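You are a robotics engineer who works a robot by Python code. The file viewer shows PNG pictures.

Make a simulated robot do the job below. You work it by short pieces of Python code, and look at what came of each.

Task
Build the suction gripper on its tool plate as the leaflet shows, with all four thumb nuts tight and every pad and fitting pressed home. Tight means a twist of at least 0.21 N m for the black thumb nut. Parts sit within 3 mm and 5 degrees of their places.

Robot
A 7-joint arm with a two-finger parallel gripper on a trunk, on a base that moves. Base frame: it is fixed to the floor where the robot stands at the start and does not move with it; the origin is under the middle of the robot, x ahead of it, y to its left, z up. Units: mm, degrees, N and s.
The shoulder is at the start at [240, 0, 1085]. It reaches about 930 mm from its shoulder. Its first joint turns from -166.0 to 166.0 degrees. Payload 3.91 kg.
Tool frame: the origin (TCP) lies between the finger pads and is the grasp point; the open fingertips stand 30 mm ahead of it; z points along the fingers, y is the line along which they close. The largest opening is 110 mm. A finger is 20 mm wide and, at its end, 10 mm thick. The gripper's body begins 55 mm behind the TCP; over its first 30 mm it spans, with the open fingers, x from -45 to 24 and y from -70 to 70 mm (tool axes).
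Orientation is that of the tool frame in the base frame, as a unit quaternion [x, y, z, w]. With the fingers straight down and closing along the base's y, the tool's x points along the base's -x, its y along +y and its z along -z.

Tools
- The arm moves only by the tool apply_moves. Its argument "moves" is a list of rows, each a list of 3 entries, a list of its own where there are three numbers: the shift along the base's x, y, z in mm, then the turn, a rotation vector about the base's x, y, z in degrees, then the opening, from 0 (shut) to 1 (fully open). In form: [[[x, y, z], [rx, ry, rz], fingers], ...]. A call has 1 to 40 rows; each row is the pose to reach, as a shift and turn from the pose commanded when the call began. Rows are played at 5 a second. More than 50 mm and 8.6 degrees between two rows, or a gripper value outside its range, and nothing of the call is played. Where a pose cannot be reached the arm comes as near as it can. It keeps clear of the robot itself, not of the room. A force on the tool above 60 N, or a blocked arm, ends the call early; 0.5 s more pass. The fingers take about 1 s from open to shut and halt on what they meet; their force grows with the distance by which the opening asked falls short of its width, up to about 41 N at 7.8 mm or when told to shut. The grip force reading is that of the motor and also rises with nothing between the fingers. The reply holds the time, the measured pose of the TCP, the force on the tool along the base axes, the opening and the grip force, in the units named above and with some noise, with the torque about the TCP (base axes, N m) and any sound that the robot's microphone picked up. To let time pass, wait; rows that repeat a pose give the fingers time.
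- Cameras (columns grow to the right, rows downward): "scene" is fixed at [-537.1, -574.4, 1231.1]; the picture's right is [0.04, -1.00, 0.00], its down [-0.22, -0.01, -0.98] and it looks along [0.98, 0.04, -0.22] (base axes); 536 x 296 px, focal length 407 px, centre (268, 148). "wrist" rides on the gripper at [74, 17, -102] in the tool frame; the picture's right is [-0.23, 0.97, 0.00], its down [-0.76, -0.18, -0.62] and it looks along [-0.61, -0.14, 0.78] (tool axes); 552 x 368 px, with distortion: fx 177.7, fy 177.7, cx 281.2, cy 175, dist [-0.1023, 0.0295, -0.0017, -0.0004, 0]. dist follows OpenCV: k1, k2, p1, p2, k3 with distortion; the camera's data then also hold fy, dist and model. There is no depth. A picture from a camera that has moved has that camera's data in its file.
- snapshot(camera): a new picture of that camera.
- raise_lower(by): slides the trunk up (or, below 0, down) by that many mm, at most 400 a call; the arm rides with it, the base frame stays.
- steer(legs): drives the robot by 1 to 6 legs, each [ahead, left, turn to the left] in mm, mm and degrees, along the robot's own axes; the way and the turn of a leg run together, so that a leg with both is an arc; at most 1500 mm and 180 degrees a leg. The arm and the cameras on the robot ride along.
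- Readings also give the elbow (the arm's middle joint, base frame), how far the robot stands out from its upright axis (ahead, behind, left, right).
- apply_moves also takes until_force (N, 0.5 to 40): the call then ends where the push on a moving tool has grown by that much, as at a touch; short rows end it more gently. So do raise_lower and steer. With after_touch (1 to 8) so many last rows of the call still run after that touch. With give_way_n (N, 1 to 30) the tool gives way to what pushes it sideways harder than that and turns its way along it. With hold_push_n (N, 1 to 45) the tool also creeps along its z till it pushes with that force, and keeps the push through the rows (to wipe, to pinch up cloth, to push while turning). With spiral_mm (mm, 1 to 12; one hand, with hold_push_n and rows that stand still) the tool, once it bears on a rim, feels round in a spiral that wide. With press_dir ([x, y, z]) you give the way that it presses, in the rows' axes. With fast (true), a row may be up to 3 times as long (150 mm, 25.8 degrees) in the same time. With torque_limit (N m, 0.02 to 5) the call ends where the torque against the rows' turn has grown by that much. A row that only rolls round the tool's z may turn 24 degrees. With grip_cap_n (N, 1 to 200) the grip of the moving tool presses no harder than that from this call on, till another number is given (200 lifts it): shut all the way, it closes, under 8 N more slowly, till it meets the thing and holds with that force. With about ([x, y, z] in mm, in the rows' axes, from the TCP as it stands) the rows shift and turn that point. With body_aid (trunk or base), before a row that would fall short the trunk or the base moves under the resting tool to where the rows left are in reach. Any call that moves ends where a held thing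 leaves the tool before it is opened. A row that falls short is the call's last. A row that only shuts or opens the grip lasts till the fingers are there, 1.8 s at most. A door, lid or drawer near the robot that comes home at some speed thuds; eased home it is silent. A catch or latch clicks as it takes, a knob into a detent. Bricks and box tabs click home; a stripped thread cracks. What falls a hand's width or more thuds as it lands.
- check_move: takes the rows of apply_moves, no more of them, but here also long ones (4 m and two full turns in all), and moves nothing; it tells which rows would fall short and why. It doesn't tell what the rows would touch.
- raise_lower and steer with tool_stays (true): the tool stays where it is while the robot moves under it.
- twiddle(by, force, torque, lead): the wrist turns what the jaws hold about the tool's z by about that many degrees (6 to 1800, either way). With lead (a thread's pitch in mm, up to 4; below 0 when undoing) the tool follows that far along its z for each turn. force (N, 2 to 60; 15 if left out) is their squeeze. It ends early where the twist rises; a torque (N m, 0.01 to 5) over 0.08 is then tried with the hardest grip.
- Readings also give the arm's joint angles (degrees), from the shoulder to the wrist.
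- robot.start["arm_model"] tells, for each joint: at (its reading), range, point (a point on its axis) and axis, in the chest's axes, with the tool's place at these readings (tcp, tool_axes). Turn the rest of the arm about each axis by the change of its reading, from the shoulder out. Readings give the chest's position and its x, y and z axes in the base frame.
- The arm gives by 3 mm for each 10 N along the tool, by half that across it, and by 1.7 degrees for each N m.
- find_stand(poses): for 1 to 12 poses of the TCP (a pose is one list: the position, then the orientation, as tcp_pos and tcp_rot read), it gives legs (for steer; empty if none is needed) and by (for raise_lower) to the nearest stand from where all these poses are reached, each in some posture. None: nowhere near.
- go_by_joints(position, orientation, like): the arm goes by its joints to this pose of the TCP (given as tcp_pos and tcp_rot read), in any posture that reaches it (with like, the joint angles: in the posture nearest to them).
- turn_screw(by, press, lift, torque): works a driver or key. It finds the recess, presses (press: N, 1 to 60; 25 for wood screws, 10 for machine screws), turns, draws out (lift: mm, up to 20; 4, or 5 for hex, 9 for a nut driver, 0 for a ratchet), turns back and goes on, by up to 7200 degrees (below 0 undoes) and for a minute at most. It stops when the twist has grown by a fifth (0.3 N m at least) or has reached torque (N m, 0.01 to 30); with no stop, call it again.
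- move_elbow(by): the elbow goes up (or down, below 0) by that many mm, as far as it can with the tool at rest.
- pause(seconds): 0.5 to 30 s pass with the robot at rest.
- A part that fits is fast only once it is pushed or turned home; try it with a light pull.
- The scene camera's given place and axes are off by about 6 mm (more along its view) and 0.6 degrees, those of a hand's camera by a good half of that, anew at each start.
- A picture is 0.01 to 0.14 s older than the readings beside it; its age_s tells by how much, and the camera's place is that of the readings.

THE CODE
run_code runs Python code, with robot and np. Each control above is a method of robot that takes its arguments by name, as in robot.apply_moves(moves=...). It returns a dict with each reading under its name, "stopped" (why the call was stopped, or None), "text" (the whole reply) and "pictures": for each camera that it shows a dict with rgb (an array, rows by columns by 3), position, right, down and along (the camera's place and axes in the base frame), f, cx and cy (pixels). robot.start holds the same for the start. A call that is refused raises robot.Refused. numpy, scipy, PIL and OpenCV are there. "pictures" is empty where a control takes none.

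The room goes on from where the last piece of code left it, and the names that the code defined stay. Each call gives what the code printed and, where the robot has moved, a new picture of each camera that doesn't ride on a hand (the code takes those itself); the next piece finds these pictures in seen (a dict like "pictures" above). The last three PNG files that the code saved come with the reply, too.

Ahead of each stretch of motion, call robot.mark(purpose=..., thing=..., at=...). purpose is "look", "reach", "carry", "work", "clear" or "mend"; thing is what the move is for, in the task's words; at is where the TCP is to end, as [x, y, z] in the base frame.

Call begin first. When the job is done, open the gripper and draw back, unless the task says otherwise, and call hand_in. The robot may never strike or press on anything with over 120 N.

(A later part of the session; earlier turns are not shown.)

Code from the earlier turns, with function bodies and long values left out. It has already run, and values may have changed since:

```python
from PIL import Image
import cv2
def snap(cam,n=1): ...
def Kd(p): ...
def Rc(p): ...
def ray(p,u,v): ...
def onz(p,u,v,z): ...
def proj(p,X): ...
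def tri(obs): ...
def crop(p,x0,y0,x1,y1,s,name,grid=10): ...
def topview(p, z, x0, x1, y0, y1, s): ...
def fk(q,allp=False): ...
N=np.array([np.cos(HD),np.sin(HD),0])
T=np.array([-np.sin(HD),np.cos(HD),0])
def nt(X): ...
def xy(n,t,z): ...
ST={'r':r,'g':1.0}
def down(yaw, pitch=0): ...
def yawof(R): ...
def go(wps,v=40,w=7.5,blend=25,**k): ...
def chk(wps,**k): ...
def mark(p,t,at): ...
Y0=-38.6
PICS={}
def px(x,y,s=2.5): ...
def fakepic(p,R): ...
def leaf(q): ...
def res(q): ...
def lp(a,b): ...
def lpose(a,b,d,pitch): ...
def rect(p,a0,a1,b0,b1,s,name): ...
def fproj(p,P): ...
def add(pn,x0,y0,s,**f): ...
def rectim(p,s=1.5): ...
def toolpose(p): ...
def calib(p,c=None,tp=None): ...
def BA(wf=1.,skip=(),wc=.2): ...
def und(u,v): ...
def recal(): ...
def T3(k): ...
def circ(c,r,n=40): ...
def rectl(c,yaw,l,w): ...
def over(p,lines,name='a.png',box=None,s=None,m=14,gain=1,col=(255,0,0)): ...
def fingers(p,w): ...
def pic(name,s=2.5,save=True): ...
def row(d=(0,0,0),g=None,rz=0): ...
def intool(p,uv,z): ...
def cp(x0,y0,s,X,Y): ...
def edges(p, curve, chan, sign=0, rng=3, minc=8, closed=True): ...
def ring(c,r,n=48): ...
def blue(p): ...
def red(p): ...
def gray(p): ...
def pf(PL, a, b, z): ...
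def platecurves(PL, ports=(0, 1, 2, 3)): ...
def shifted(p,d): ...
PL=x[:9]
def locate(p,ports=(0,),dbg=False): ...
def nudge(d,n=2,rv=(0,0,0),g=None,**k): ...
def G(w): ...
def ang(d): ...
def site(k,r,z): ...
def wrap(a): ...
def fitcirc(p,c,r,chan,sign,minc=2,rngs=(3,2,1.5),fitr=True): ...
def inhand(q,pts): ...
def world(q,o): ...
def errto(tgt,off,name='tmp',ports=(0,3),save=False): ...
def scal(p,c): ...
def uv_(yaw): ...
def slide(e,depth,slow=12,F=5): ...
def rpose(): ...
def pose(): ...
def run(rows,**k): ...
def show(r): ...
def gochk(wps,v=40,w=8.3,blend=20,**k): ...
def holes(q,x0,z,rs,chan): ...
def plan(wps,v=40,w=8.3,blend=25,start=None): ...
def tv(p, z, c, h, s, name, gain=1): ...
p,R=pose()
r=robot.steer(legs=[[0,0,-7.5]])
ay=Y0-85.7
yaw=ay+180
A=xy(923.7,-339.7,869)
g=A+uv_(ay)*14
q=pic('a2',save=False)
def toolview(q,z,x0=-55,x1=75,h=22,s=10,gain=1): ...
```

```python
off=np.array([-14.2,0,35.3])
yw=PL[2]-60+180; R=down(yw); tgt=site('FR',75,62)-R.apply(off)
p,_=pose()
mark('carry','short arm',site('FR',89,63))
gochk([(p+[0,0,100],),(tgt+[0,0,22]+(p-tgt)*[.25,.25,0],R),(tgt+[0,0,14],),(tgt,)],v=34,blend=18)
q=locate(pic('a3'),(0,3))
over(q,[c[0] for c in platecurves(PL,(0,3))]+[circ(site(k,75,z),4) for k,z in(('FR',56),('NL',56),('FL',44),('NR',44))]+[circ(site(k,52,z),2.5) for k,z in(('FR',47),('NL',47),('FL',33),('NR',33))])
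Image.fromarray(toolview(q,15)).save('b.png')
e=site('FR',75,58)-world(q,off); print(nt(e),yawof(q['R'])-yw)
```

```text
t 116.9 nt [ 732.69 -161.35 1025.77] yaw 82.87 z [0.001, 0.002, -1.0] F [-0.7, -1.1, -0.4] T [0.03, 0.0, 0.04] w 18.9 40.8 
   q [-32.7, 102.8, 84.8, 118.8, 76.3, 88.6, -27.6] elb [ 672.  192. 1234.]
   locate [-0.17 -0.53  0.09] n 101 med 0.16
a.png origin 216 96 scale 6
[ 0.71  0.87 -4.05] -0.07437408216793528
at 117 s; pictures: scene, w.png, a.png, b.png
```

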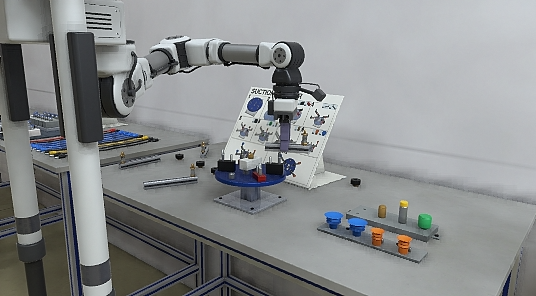

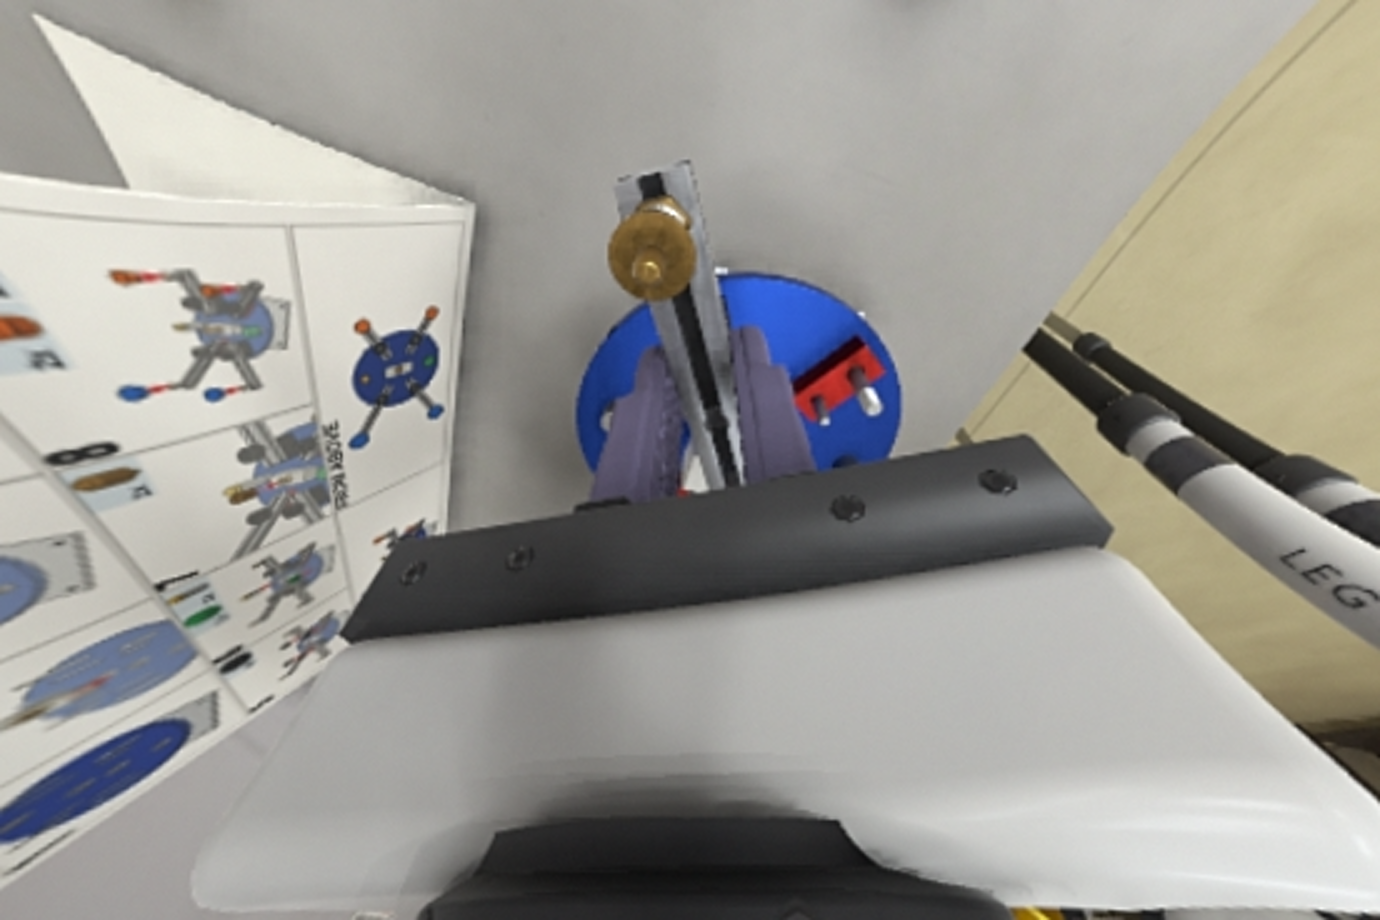

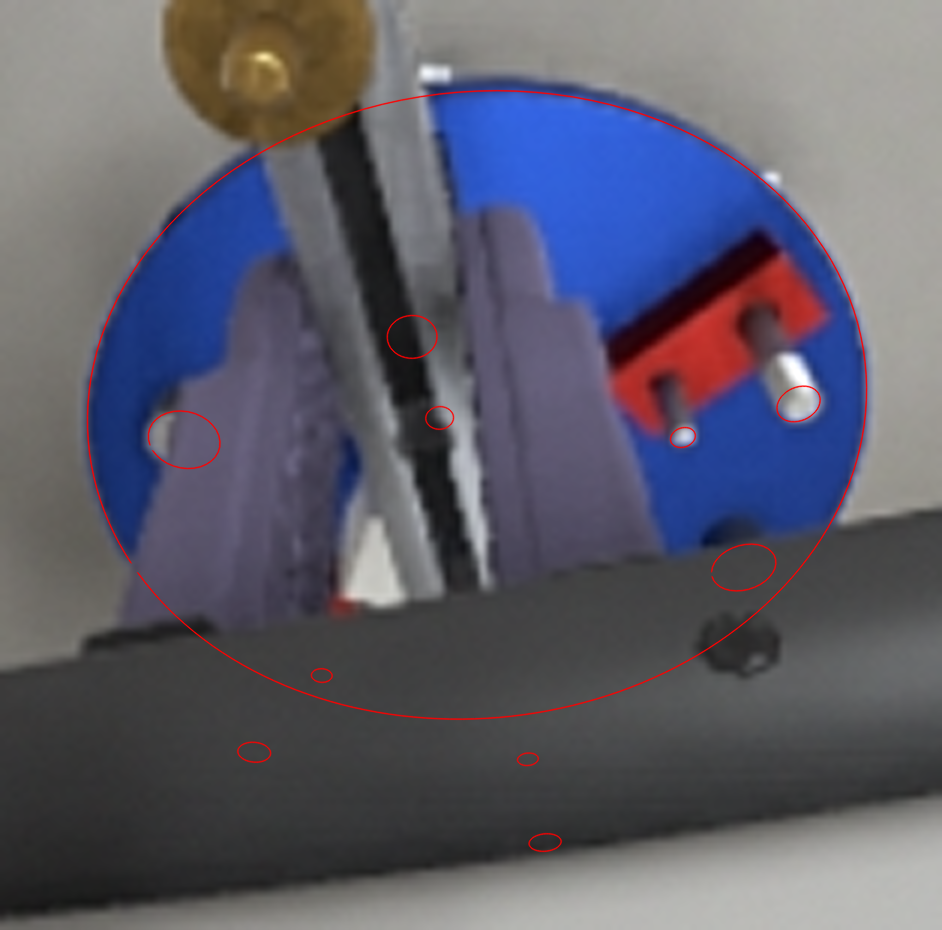

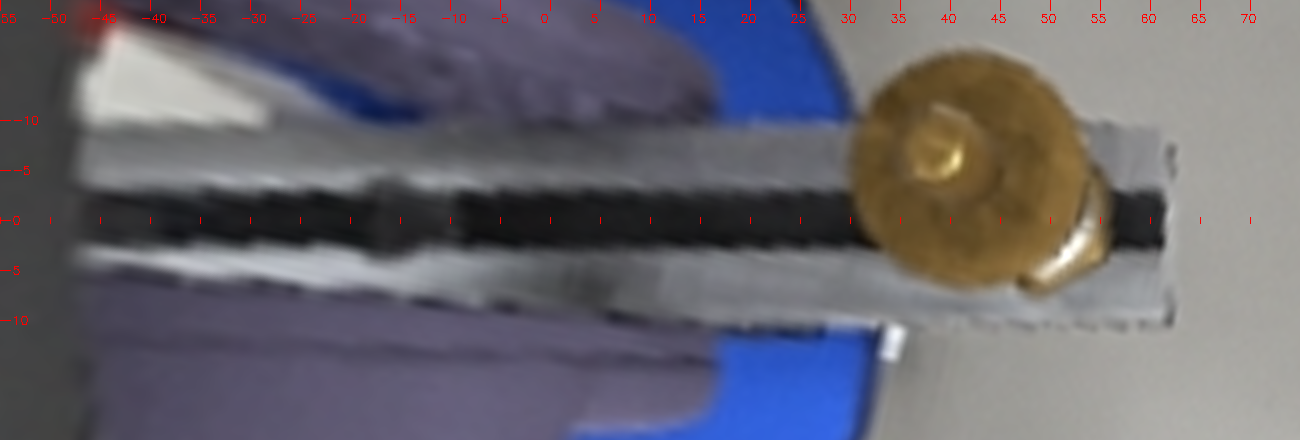

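```python
off=np.array([-14.9,0,35.3])
e=site('FR',75,58)-world(q,off); nudge(e,2)
e,q=errto(site('FR',75,56),off,'a4',ports=())
if np.hypot(*e[:2])<1.2:
    slide(e,28.5-e[2],slow=14,F=4); e,q=errto(site('FR',75,27.7),off,'a5',ports=(),save=True)
    Image.fromarray(toolview(q,15)).save('b.png')
```

```text
t 117.5 nt [ 733.84 -161.02 1021.57] yaw 82.96 z [0.001, 0.002, -1.0] F [0.7, -0.3, -1.3] T [0.04, 0.01, -0.01] w 18.9 41.0 
   q [-32.7, 102.5, 85.2, 118.8, 76.7, 88.3, -27.5] elb [ 675.  196. 1232.]
   locate [-0.4  -0.78  1.15] n 90 med 0.16
   err [ 0.18  0.2  -2.91]
t 119.5 nt [ 734.81 -161.24 1010.07] yaw 82.87 z [0.002, 0.002, -1.0] F [0.2, -0.7, 0.4] T [0.02, -0.01, -0.03] w 18.9 41.5 
   q [-32.6, 101.8, 86.6, 119.0, 78.1, 87.4, -27.6] elb [ 675.  195. 1228.]
   > stopped in row 7: the force on the tool changed by as much as was asked; the commanded pose now lies on the row's line, as far along as the tool got
   locate [-0.84 -0.84  0.43] n 81 med 0.13
   err [ -0.42   0.45 -18.99]
at 119 s; pictures: scene, w.png, b.png
```

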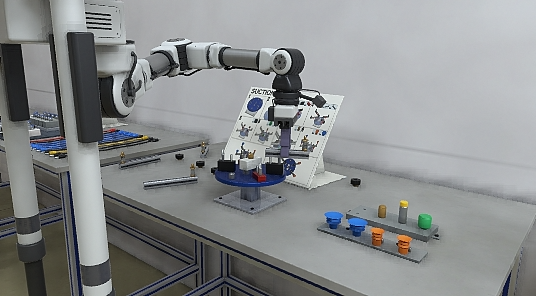

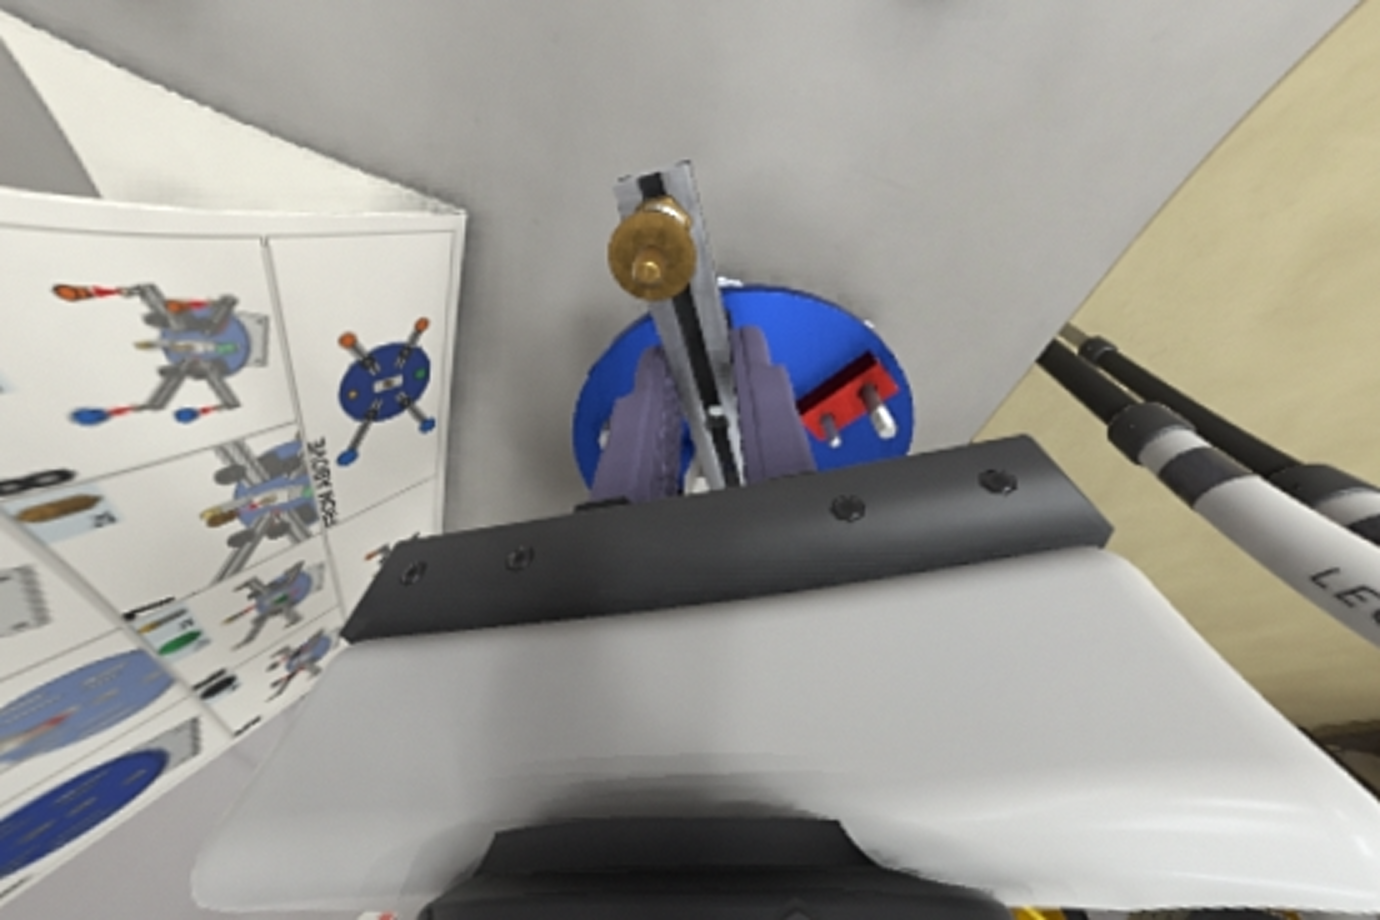

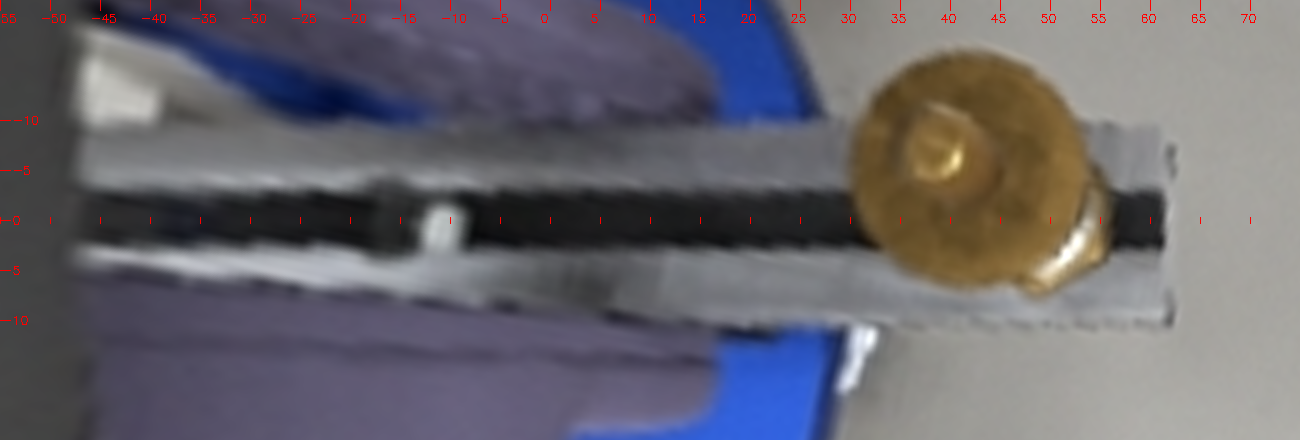

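```python
slide(e,19,slow=6,F=8); e,q=errto(site('FR',75,27.7),off,'a6',ports=(),save=True)
Image.fromarray(toolview(q,15)).save('b.png')
```

```text
t 120.8 nt [ 734.97 -161.3  1009.53] yaw 82.87 z [0.002, 0.001, -1.0] F [0.6, -0.1, -1.6] T [-0.01, -0.01, 0.0] w 18.9 40.9 
   q [-32.6, 101.8, 86.7, 119.1, 78.1, 87.3, -27.6] elb [ 675.  195. 1228.]
   > stopped in row 4: the force on the tool changed by as much as was asked; the commanded pose now lies on the row's line, as far along as the tool got
   locate [-0.87 -0.78  0.42] n 81 med 0.16
   err [ -0.55   0.48 -18.43]
at 121 s; pictures: scene, w.png, b.png
```

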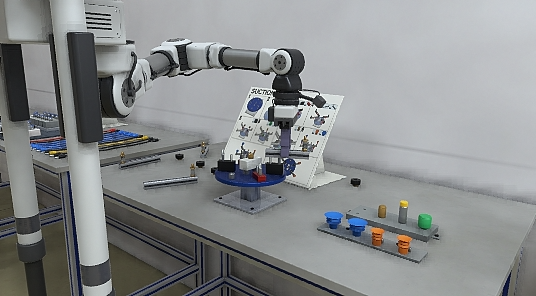

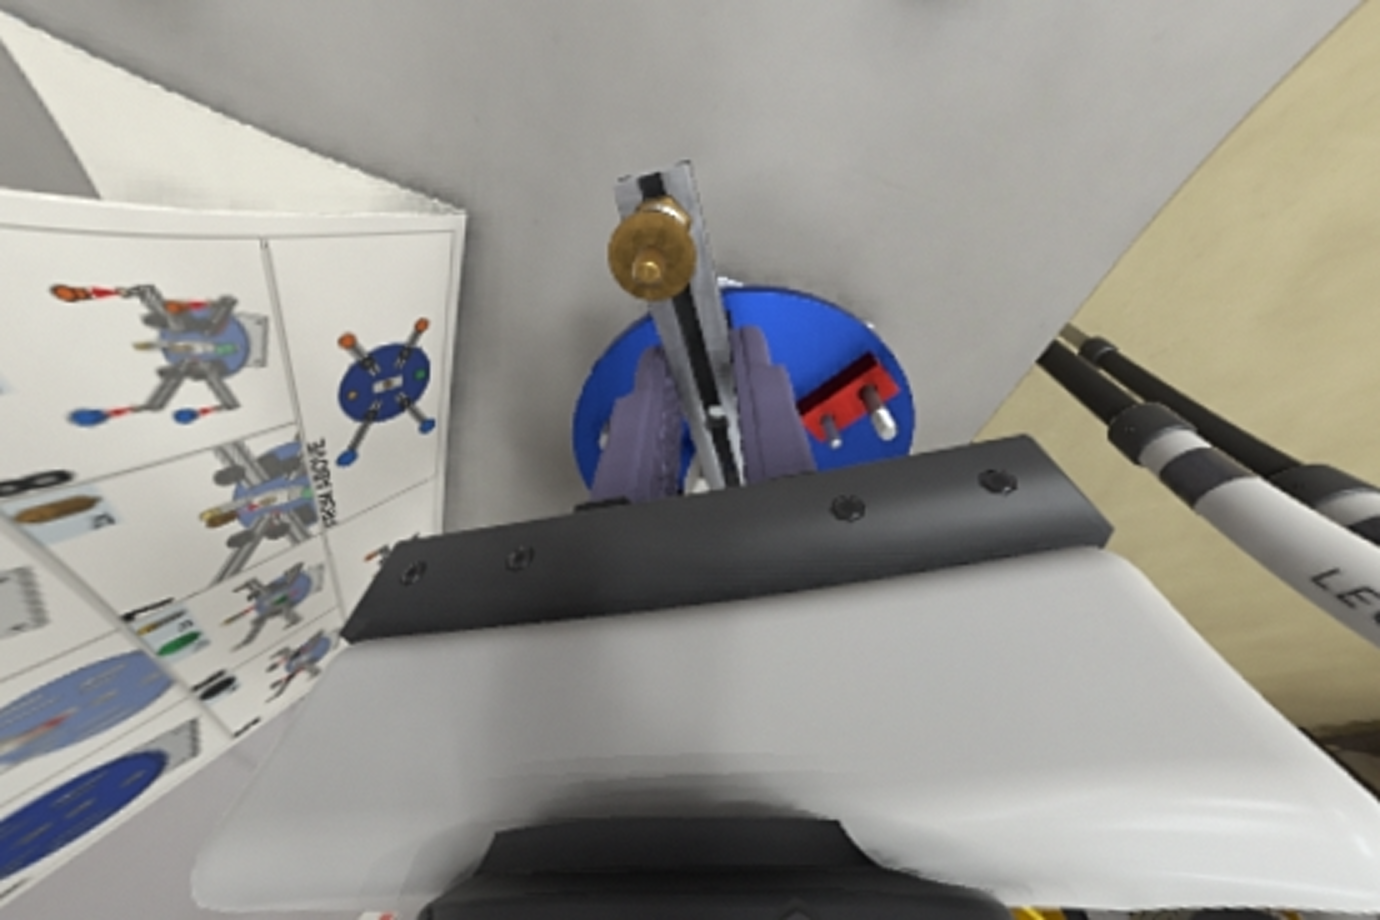

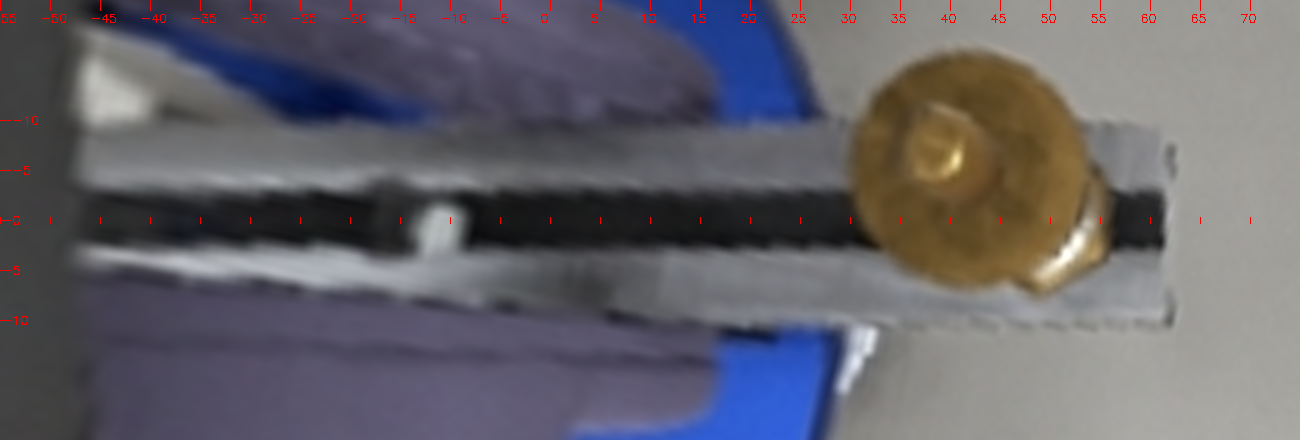

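```python
def ft(r):
    R=ST['Rc']; F=np.array(r.get('mean force',r['force'])); print('   tool F',R.inv().apply(F),'T',R.inv().apply(r['torque']).round(3).tolist())
r=run([row([0,0,-1]),row([0,0,-2]),row([0,0,-2]),row([0,0,-2])]); ft(r)
e,q=errto(site('FR',75,27.7),off,'a7',ports=())
```

```text
t 121.6 nt [ 734.16 -162.6  1008.51] yaw 82.90 z [0.002, -0.002, -1.0] F [0.4, -2.0, 0.9] T [-0.03, 0.02, -0.03] w 18.9 41.2 
   q [-32.7, 101.7, 86.8, 119.2, 78.3, 87.1, -27.7] elb [ 675.  196. 1225.]
   > mean force: [-0.38, -3.2, 0.9]
   tool F [ 3.22 -0.02 -0.9 ] T [-0.016, 0.032, 0.03]
   locate [-0.2   0.62  0.63] n 81 med 0.17
   err [ -0.48   0.46 -17.57]
at 122 s; pictures: scene
```

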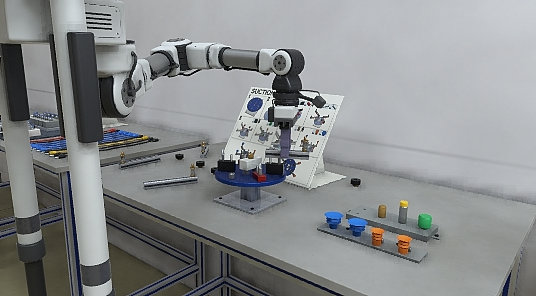

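```python
d=ST['Rc'].apply([.8,0,0])
r=slide(d,17.6,slow=6,F=8); ft(r); e,q=errto(site('FR',75,27.7),off,'a8',ports=(),save=True)
Image.fromarray(toolview(q,15)).save('b.png')
```

```text
t 123.9 nt [ 734.6  -162.56  992.79] yaw 82.93 z [0.002, 0.003, -1.0] F [-0.2, 0.8, 0.9] T [0.05, 0.01, 0.03] w 18.9 40.9 
   q [-32.3, 100.7, 88.8, 119.5, 80.1, 86.0, -28.0] elb [ 680.  195. 1217.]
   > stopped in row 8: the force on the tool changed by as much as was asked; the commanded pose now lies on the row's line, as far along as the tool got
   tool F [-0.77  0.3  -0.9 ] T [-0.016, -0.048, -0.03]
   locate [-0.44  0.25 -0.45] n 76 med 0.15
   err [-0.56  0.65 -0.84]
at 124 s; pictures: scene, w.png, b.png
```

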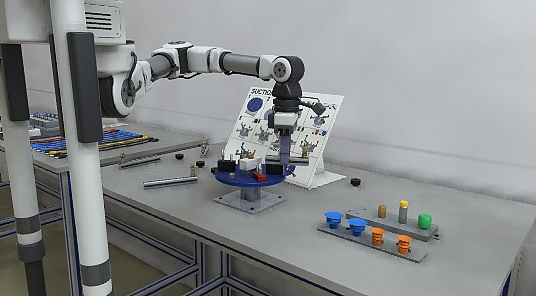

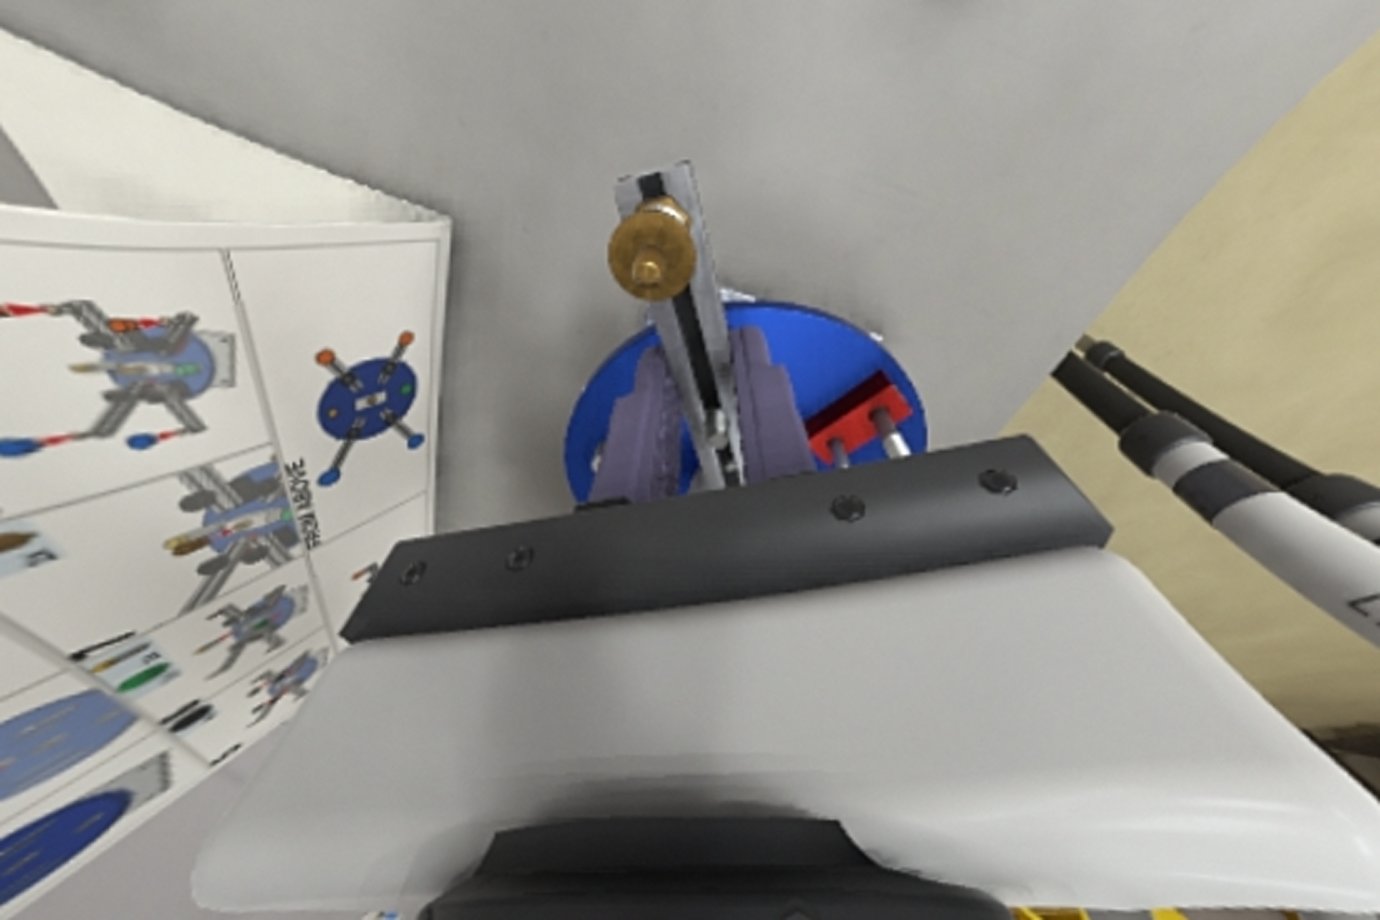

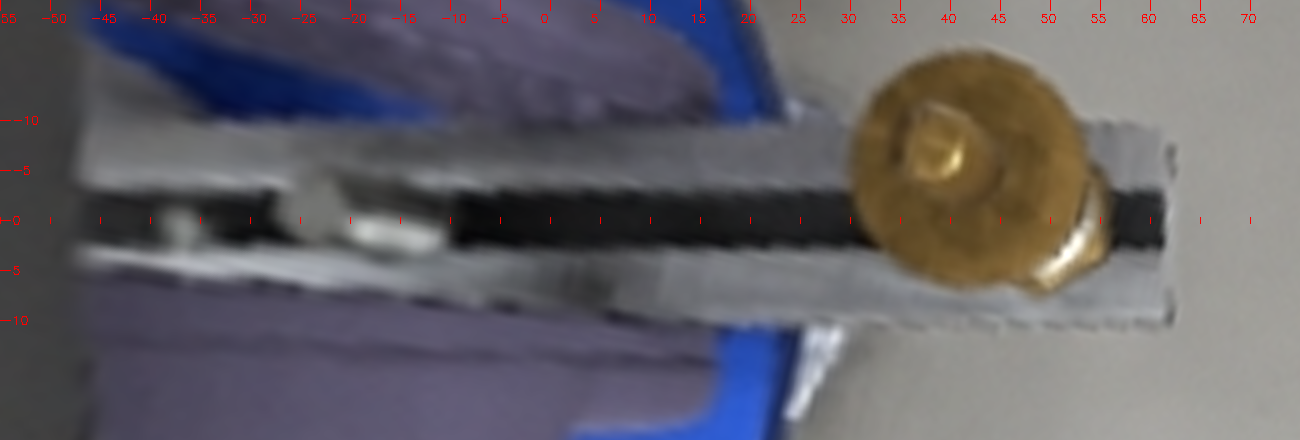

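```python
p,R=pose()
mark('clear','short arm',p+[0,0,70])
run([row(g=G(36))])
A=xy(953,411,869); ay=Y0-135; g=A+uv_(ay)*14; yaw=ay+180
mark('reach','short arm',[g[0],g[1],884])
gochk([(p+[0,0,78],),(xy(780,120,1075),down(40)),(xy(880,380,1020),down(yaw)),(np.array([g[0],g[1],975]),),(np.array([g[0],g[1],940]),)])
q=pic('b1'); tv(q,869,g,80,6,'a.png');
```

```text
t 125.0 nt [ 734.82 -161.38  992.14] yaw 82.94 z [0.002, 0.001, -1.0] F [0.1, -0.6, 0.2] T [0.01, -0.03, 0.01] w 36.1 0.0 
   q [-32.4, 100.7, 88.8, 119.6, 80.1, 85.9, -28.0] elb [ 674.  194. 1220.]
   > mean force: [-0.03, 0.05, 0.25]
t 129.9 nt [943.27 400.84 938.86] yaw 6.52 z [0.001, 0.001, -1.0] F [-0.1, 0.4, 0.5] T [0.0, 0.02, 0.01] w 36.1 0.1 
   q [-55.5, 88.7, 88.7, 47.3, 91.9, 90.0, 143.6] elb [ 589.  313. 1145.]
at 130 s; pictures: scene, w.png, a.png
```

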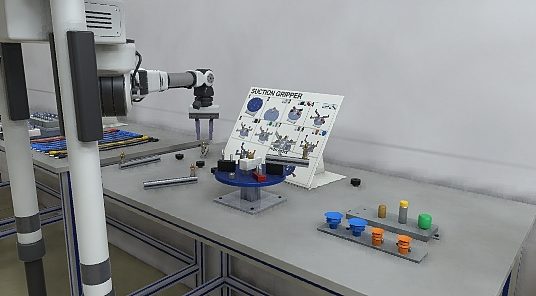

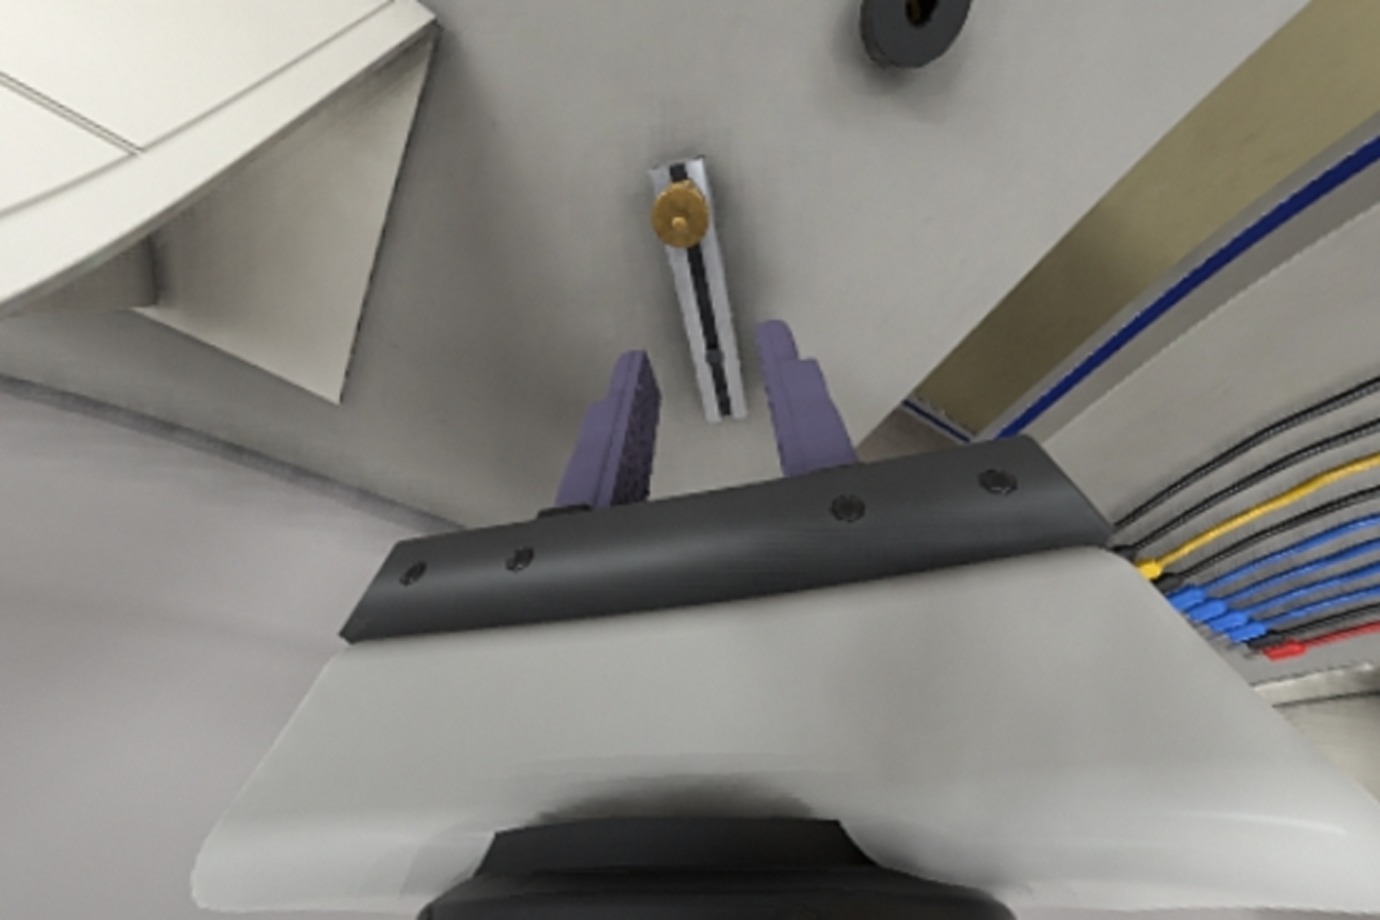

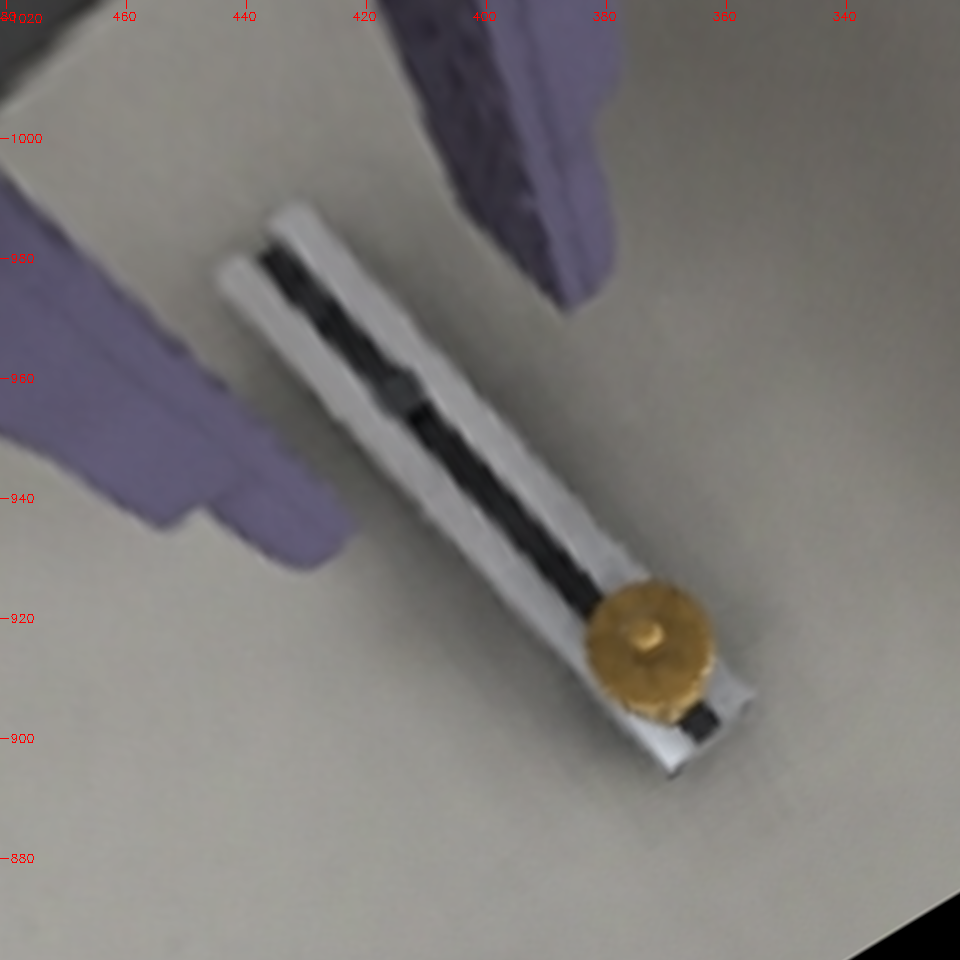

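```python
def tvp(c,h,s,X,Y,z): return np.array([c[0],c[1],z])+N*(h-Y/s)+T*(h-X/s)
E_out=tvp(g,80,6,713,738,869); E_in=tvp(g,80,6,258,240,869); ay=ang(E_out-E_in); print(np.linalg.norm(E_out-E_in),ay-Y0)
yaw=ay+180; g=E_out-uv_(ay)*62.2; g[2]=884
gochk([(g+[0,0,30],down(yaw)),(g,)],v=20,blend=12)
run([row(g=0)])
q=pic('b2',save=False)
Image.fromarray(np.concatenate([toolview(q,15),toolview(PICS['a2'],15)])).save('a.png')
```

```text
112.42639567487899 -137.58347179164022
t 131.1 nt [944.58 405.33 884.96] yaw 4.07 z [0.001, -0.001, -1.0] F [0.0, 0.3, -0.2] T [0.03, 0.01, -0.01] w 36.1 0.1 
   q [-53.9, 84.7, 90.5, 43.6, 93.3, 85.7, 148.0] elb [ 599.  303. 1121.]
t 131.9 nt [944.66 405.25 884.97] yaw 4.06 z [0.001, -0.001, -1.0] F [-0.6, 0.4, 0.1] T [0.0, -0.03, 0.01] w 19.3 41.1 
   q [-53.9, 84.7, 90.5, 43.6, 93.3, 85.7, 148.0] elb [ 599.  303. 1121.]
   > mean force: [0.03, -0.13, 0.15]
at 132 s; pictures: scene, a.png
```

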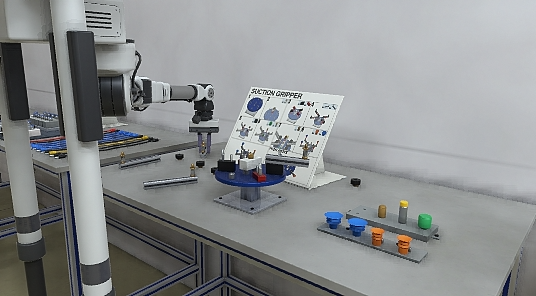

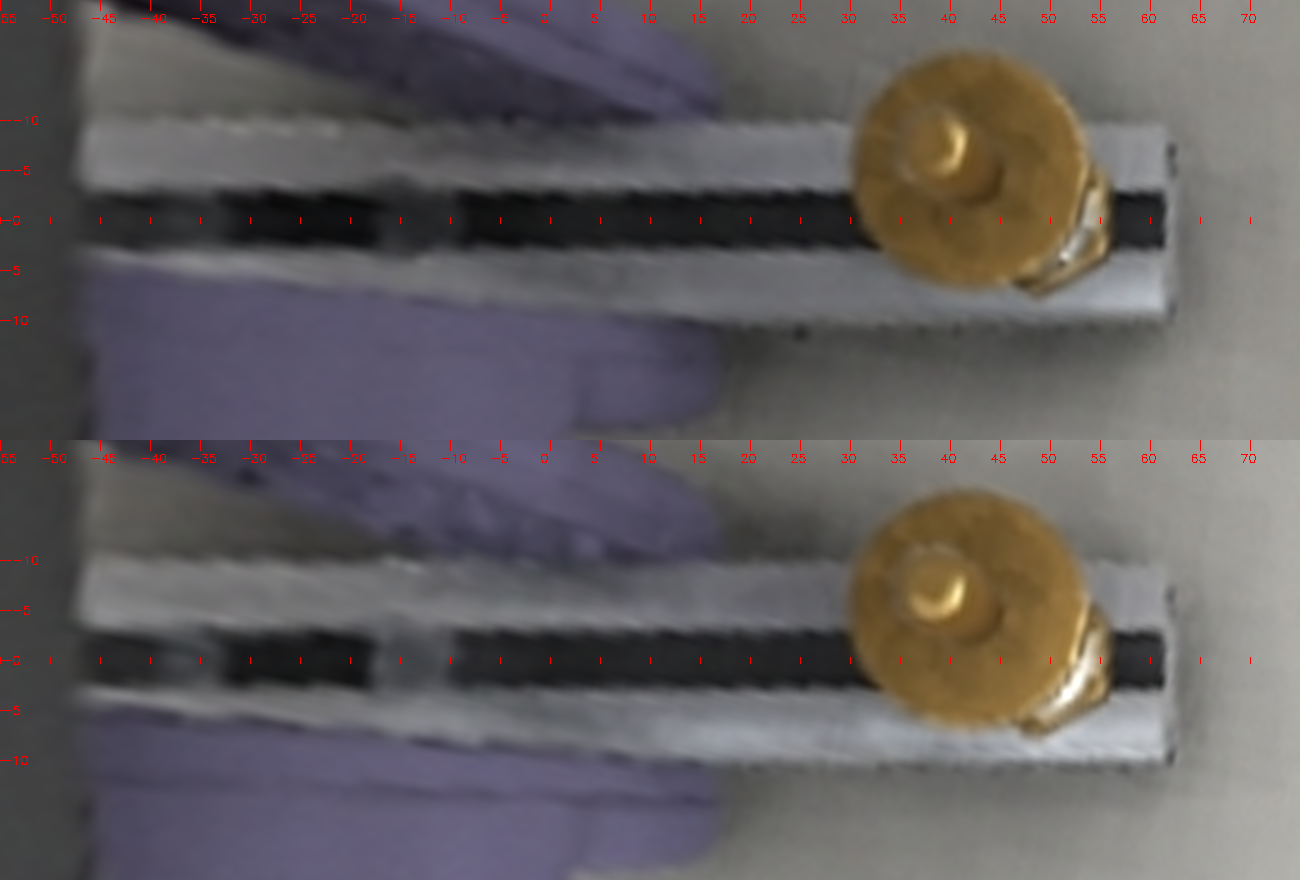

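```python
off=np.array([-15.6,0,35.8])
yw=PL[2]-120+180; R=down(yw); tgt=site('NR',75,50)-R.apply(off)
p,_=pose()
mark('carry','short arm',site('NR',90,50))
gochk([(p+[0,0,60],),(xy(850,340,1020),),(xy(700,50,1055),down(18)),(tgt+[0,0,35],R),(tgt,)],v=38,blend=20)
q=locate(pic('b3'),(0,))
over(q,[c[0] for c in platecurves(PL,(0,))]+[circ(site(k,75,z),4) for k,z in(('FR',56),('NL',56),('FL',44),('NR',44))])
e=site('NR',75,46)-world(q,off); print(nt(e),yawof(q['R'])-yw)
```

```text
t 137.0 nt [ 643.82 -165.09 1014.15] yaw 22.95 z [-0.001, 0.001, -1.0] F [-0.3, -0.7, -0.5] T [0.01, 0.0, -0.01] w 19.3 41.3 
   q [-33.3, 107.9, 84.7, 132.7, 73.2, 81.8, 19.8] elb [ 665.  191. 1264.]
   locate [ 0.23 -0.99  0.07] n 104 med 0.22
a.png origin 216 101 scale 6
[-0.61  1.51 -3.87] 0.007926722265651165
at 137 s; pictures: scene, w.png, a.png
```

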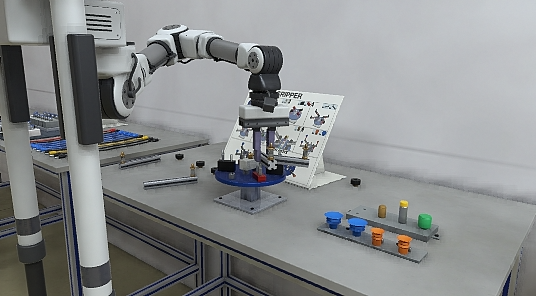

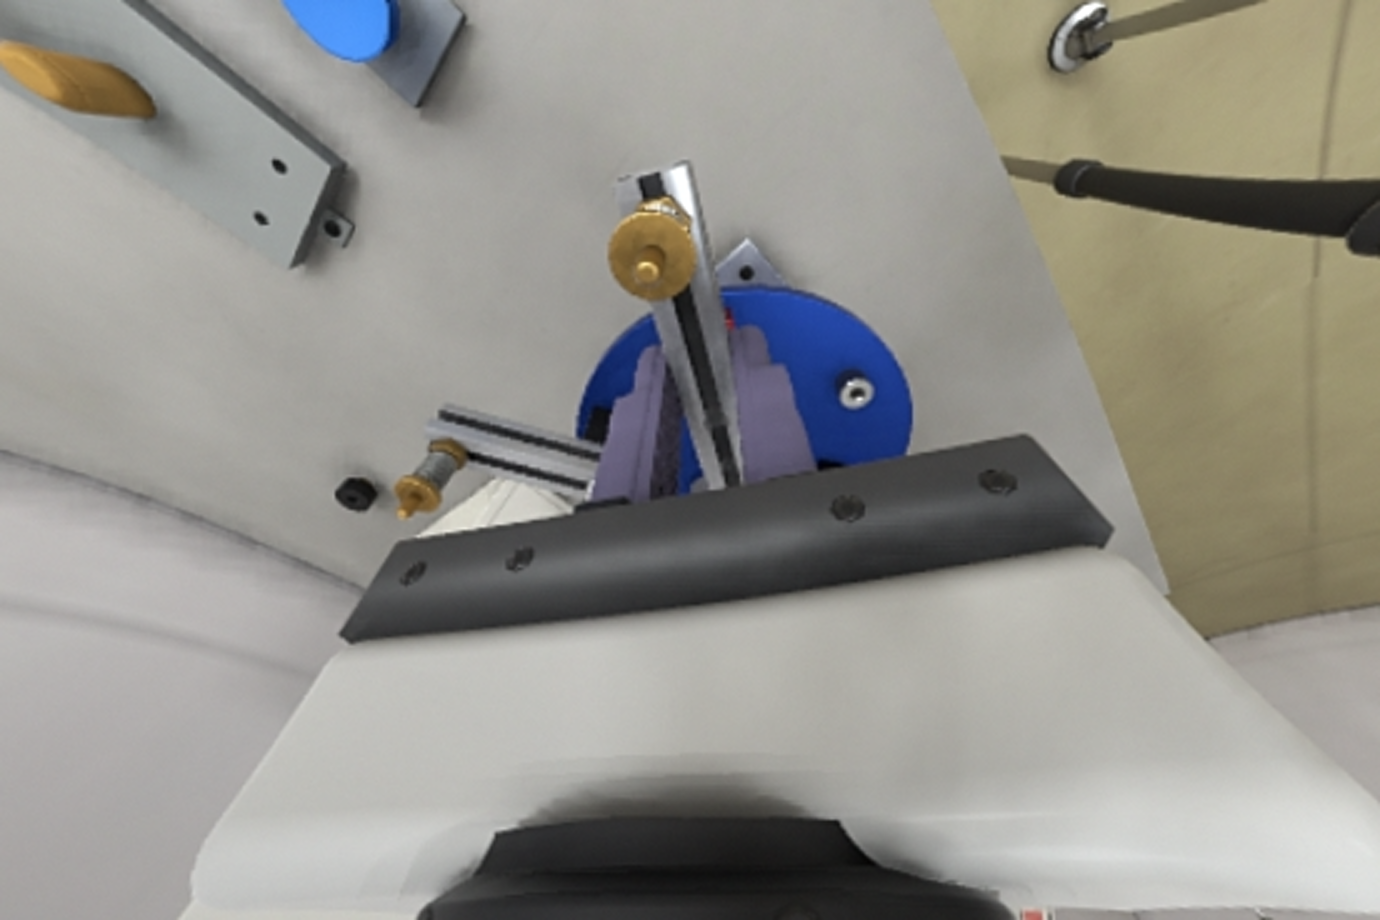

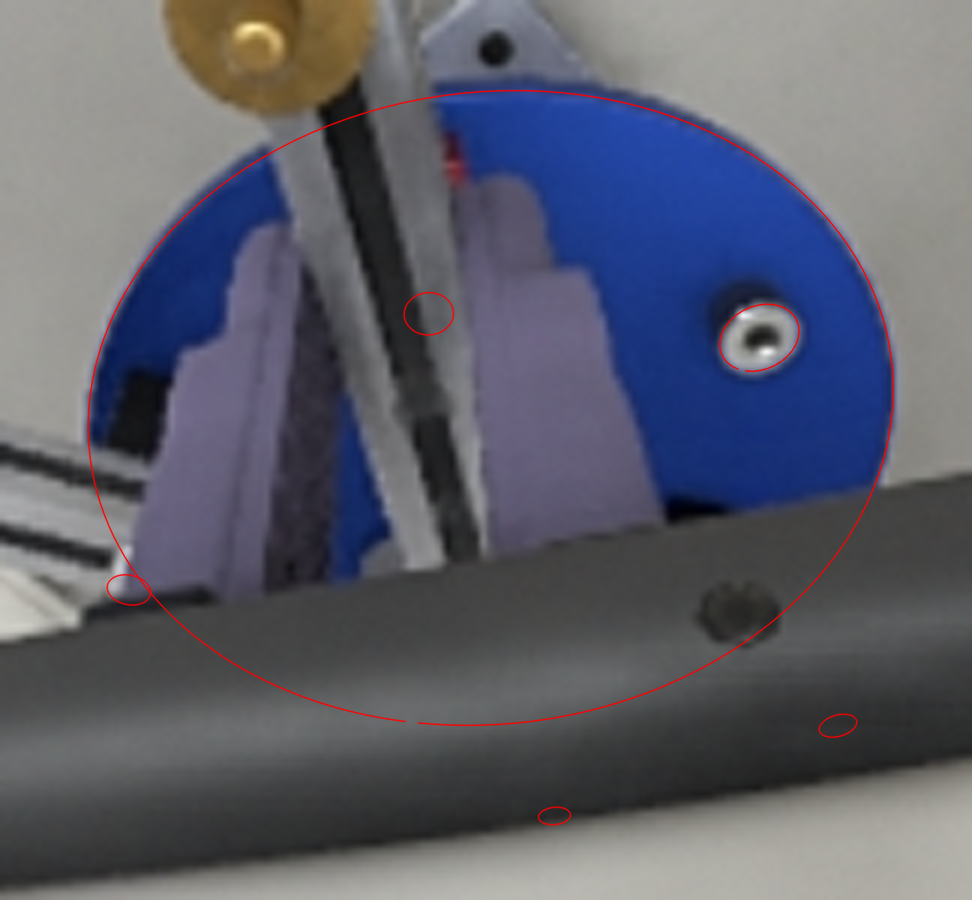

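```python
nudge(e,2)
e,q=errto(site('NR',75,44),off,'b4',ports=(0,))
if np.hypot(*e[:2])<1.2:
    r=slide(e,29.5-e[2],slow=16,F=7); ft(r); e,q=errto(site('NR',75,14.5),off,'b5',ports=(0,),save=True)
    Image.fromarray(toolview(q,15)).save('b.png')
```

```text
t 137.8 nt [ 643.56 -164.61 1010.53] yaw 23.01 z [-0.003, 0.003, -1.0] F [0.4, 0.1, -1.2] T [0.0, 0.02, 0.01] w 19.3 41.4 
   q [-33.5, 107.7, 85.1, 133.2, 73.6, 81.5, 19.6] elb [ 667.  195. 1260.]
   locate [-0.55  0.16  0.29] n 103 med 0.20
   err [ 0.54 -0.13 -2.46]
t 139.9 nt [ 644.73 -164.38  996.85] yaw 23.01 z [-0.001, 0.003, -1.0] F [0.1, -0.5, 0.0] T [0.01, -0.04, -0.03] w 19.3 40.6 
   q [-33.0, 106.9, 87.3, 133.4, 75.7, 80.4, 19.2] elb [ 669.  193. 1253.]
   > stopped in row 8: the force on the tool changed by as much as was asked; the commanded pose now lies on the row's line, as far along as the tool got
   tool F [ 0.1 -0.5 -0. ] T [0.006, -0.041, 0.03]
   locate [-0.79 -0.63 -0.28] n 99 med 0.22
   err [ -0.43   0.38 -17.74]
at 140 s; pictures: scene, w.png, b.png
```

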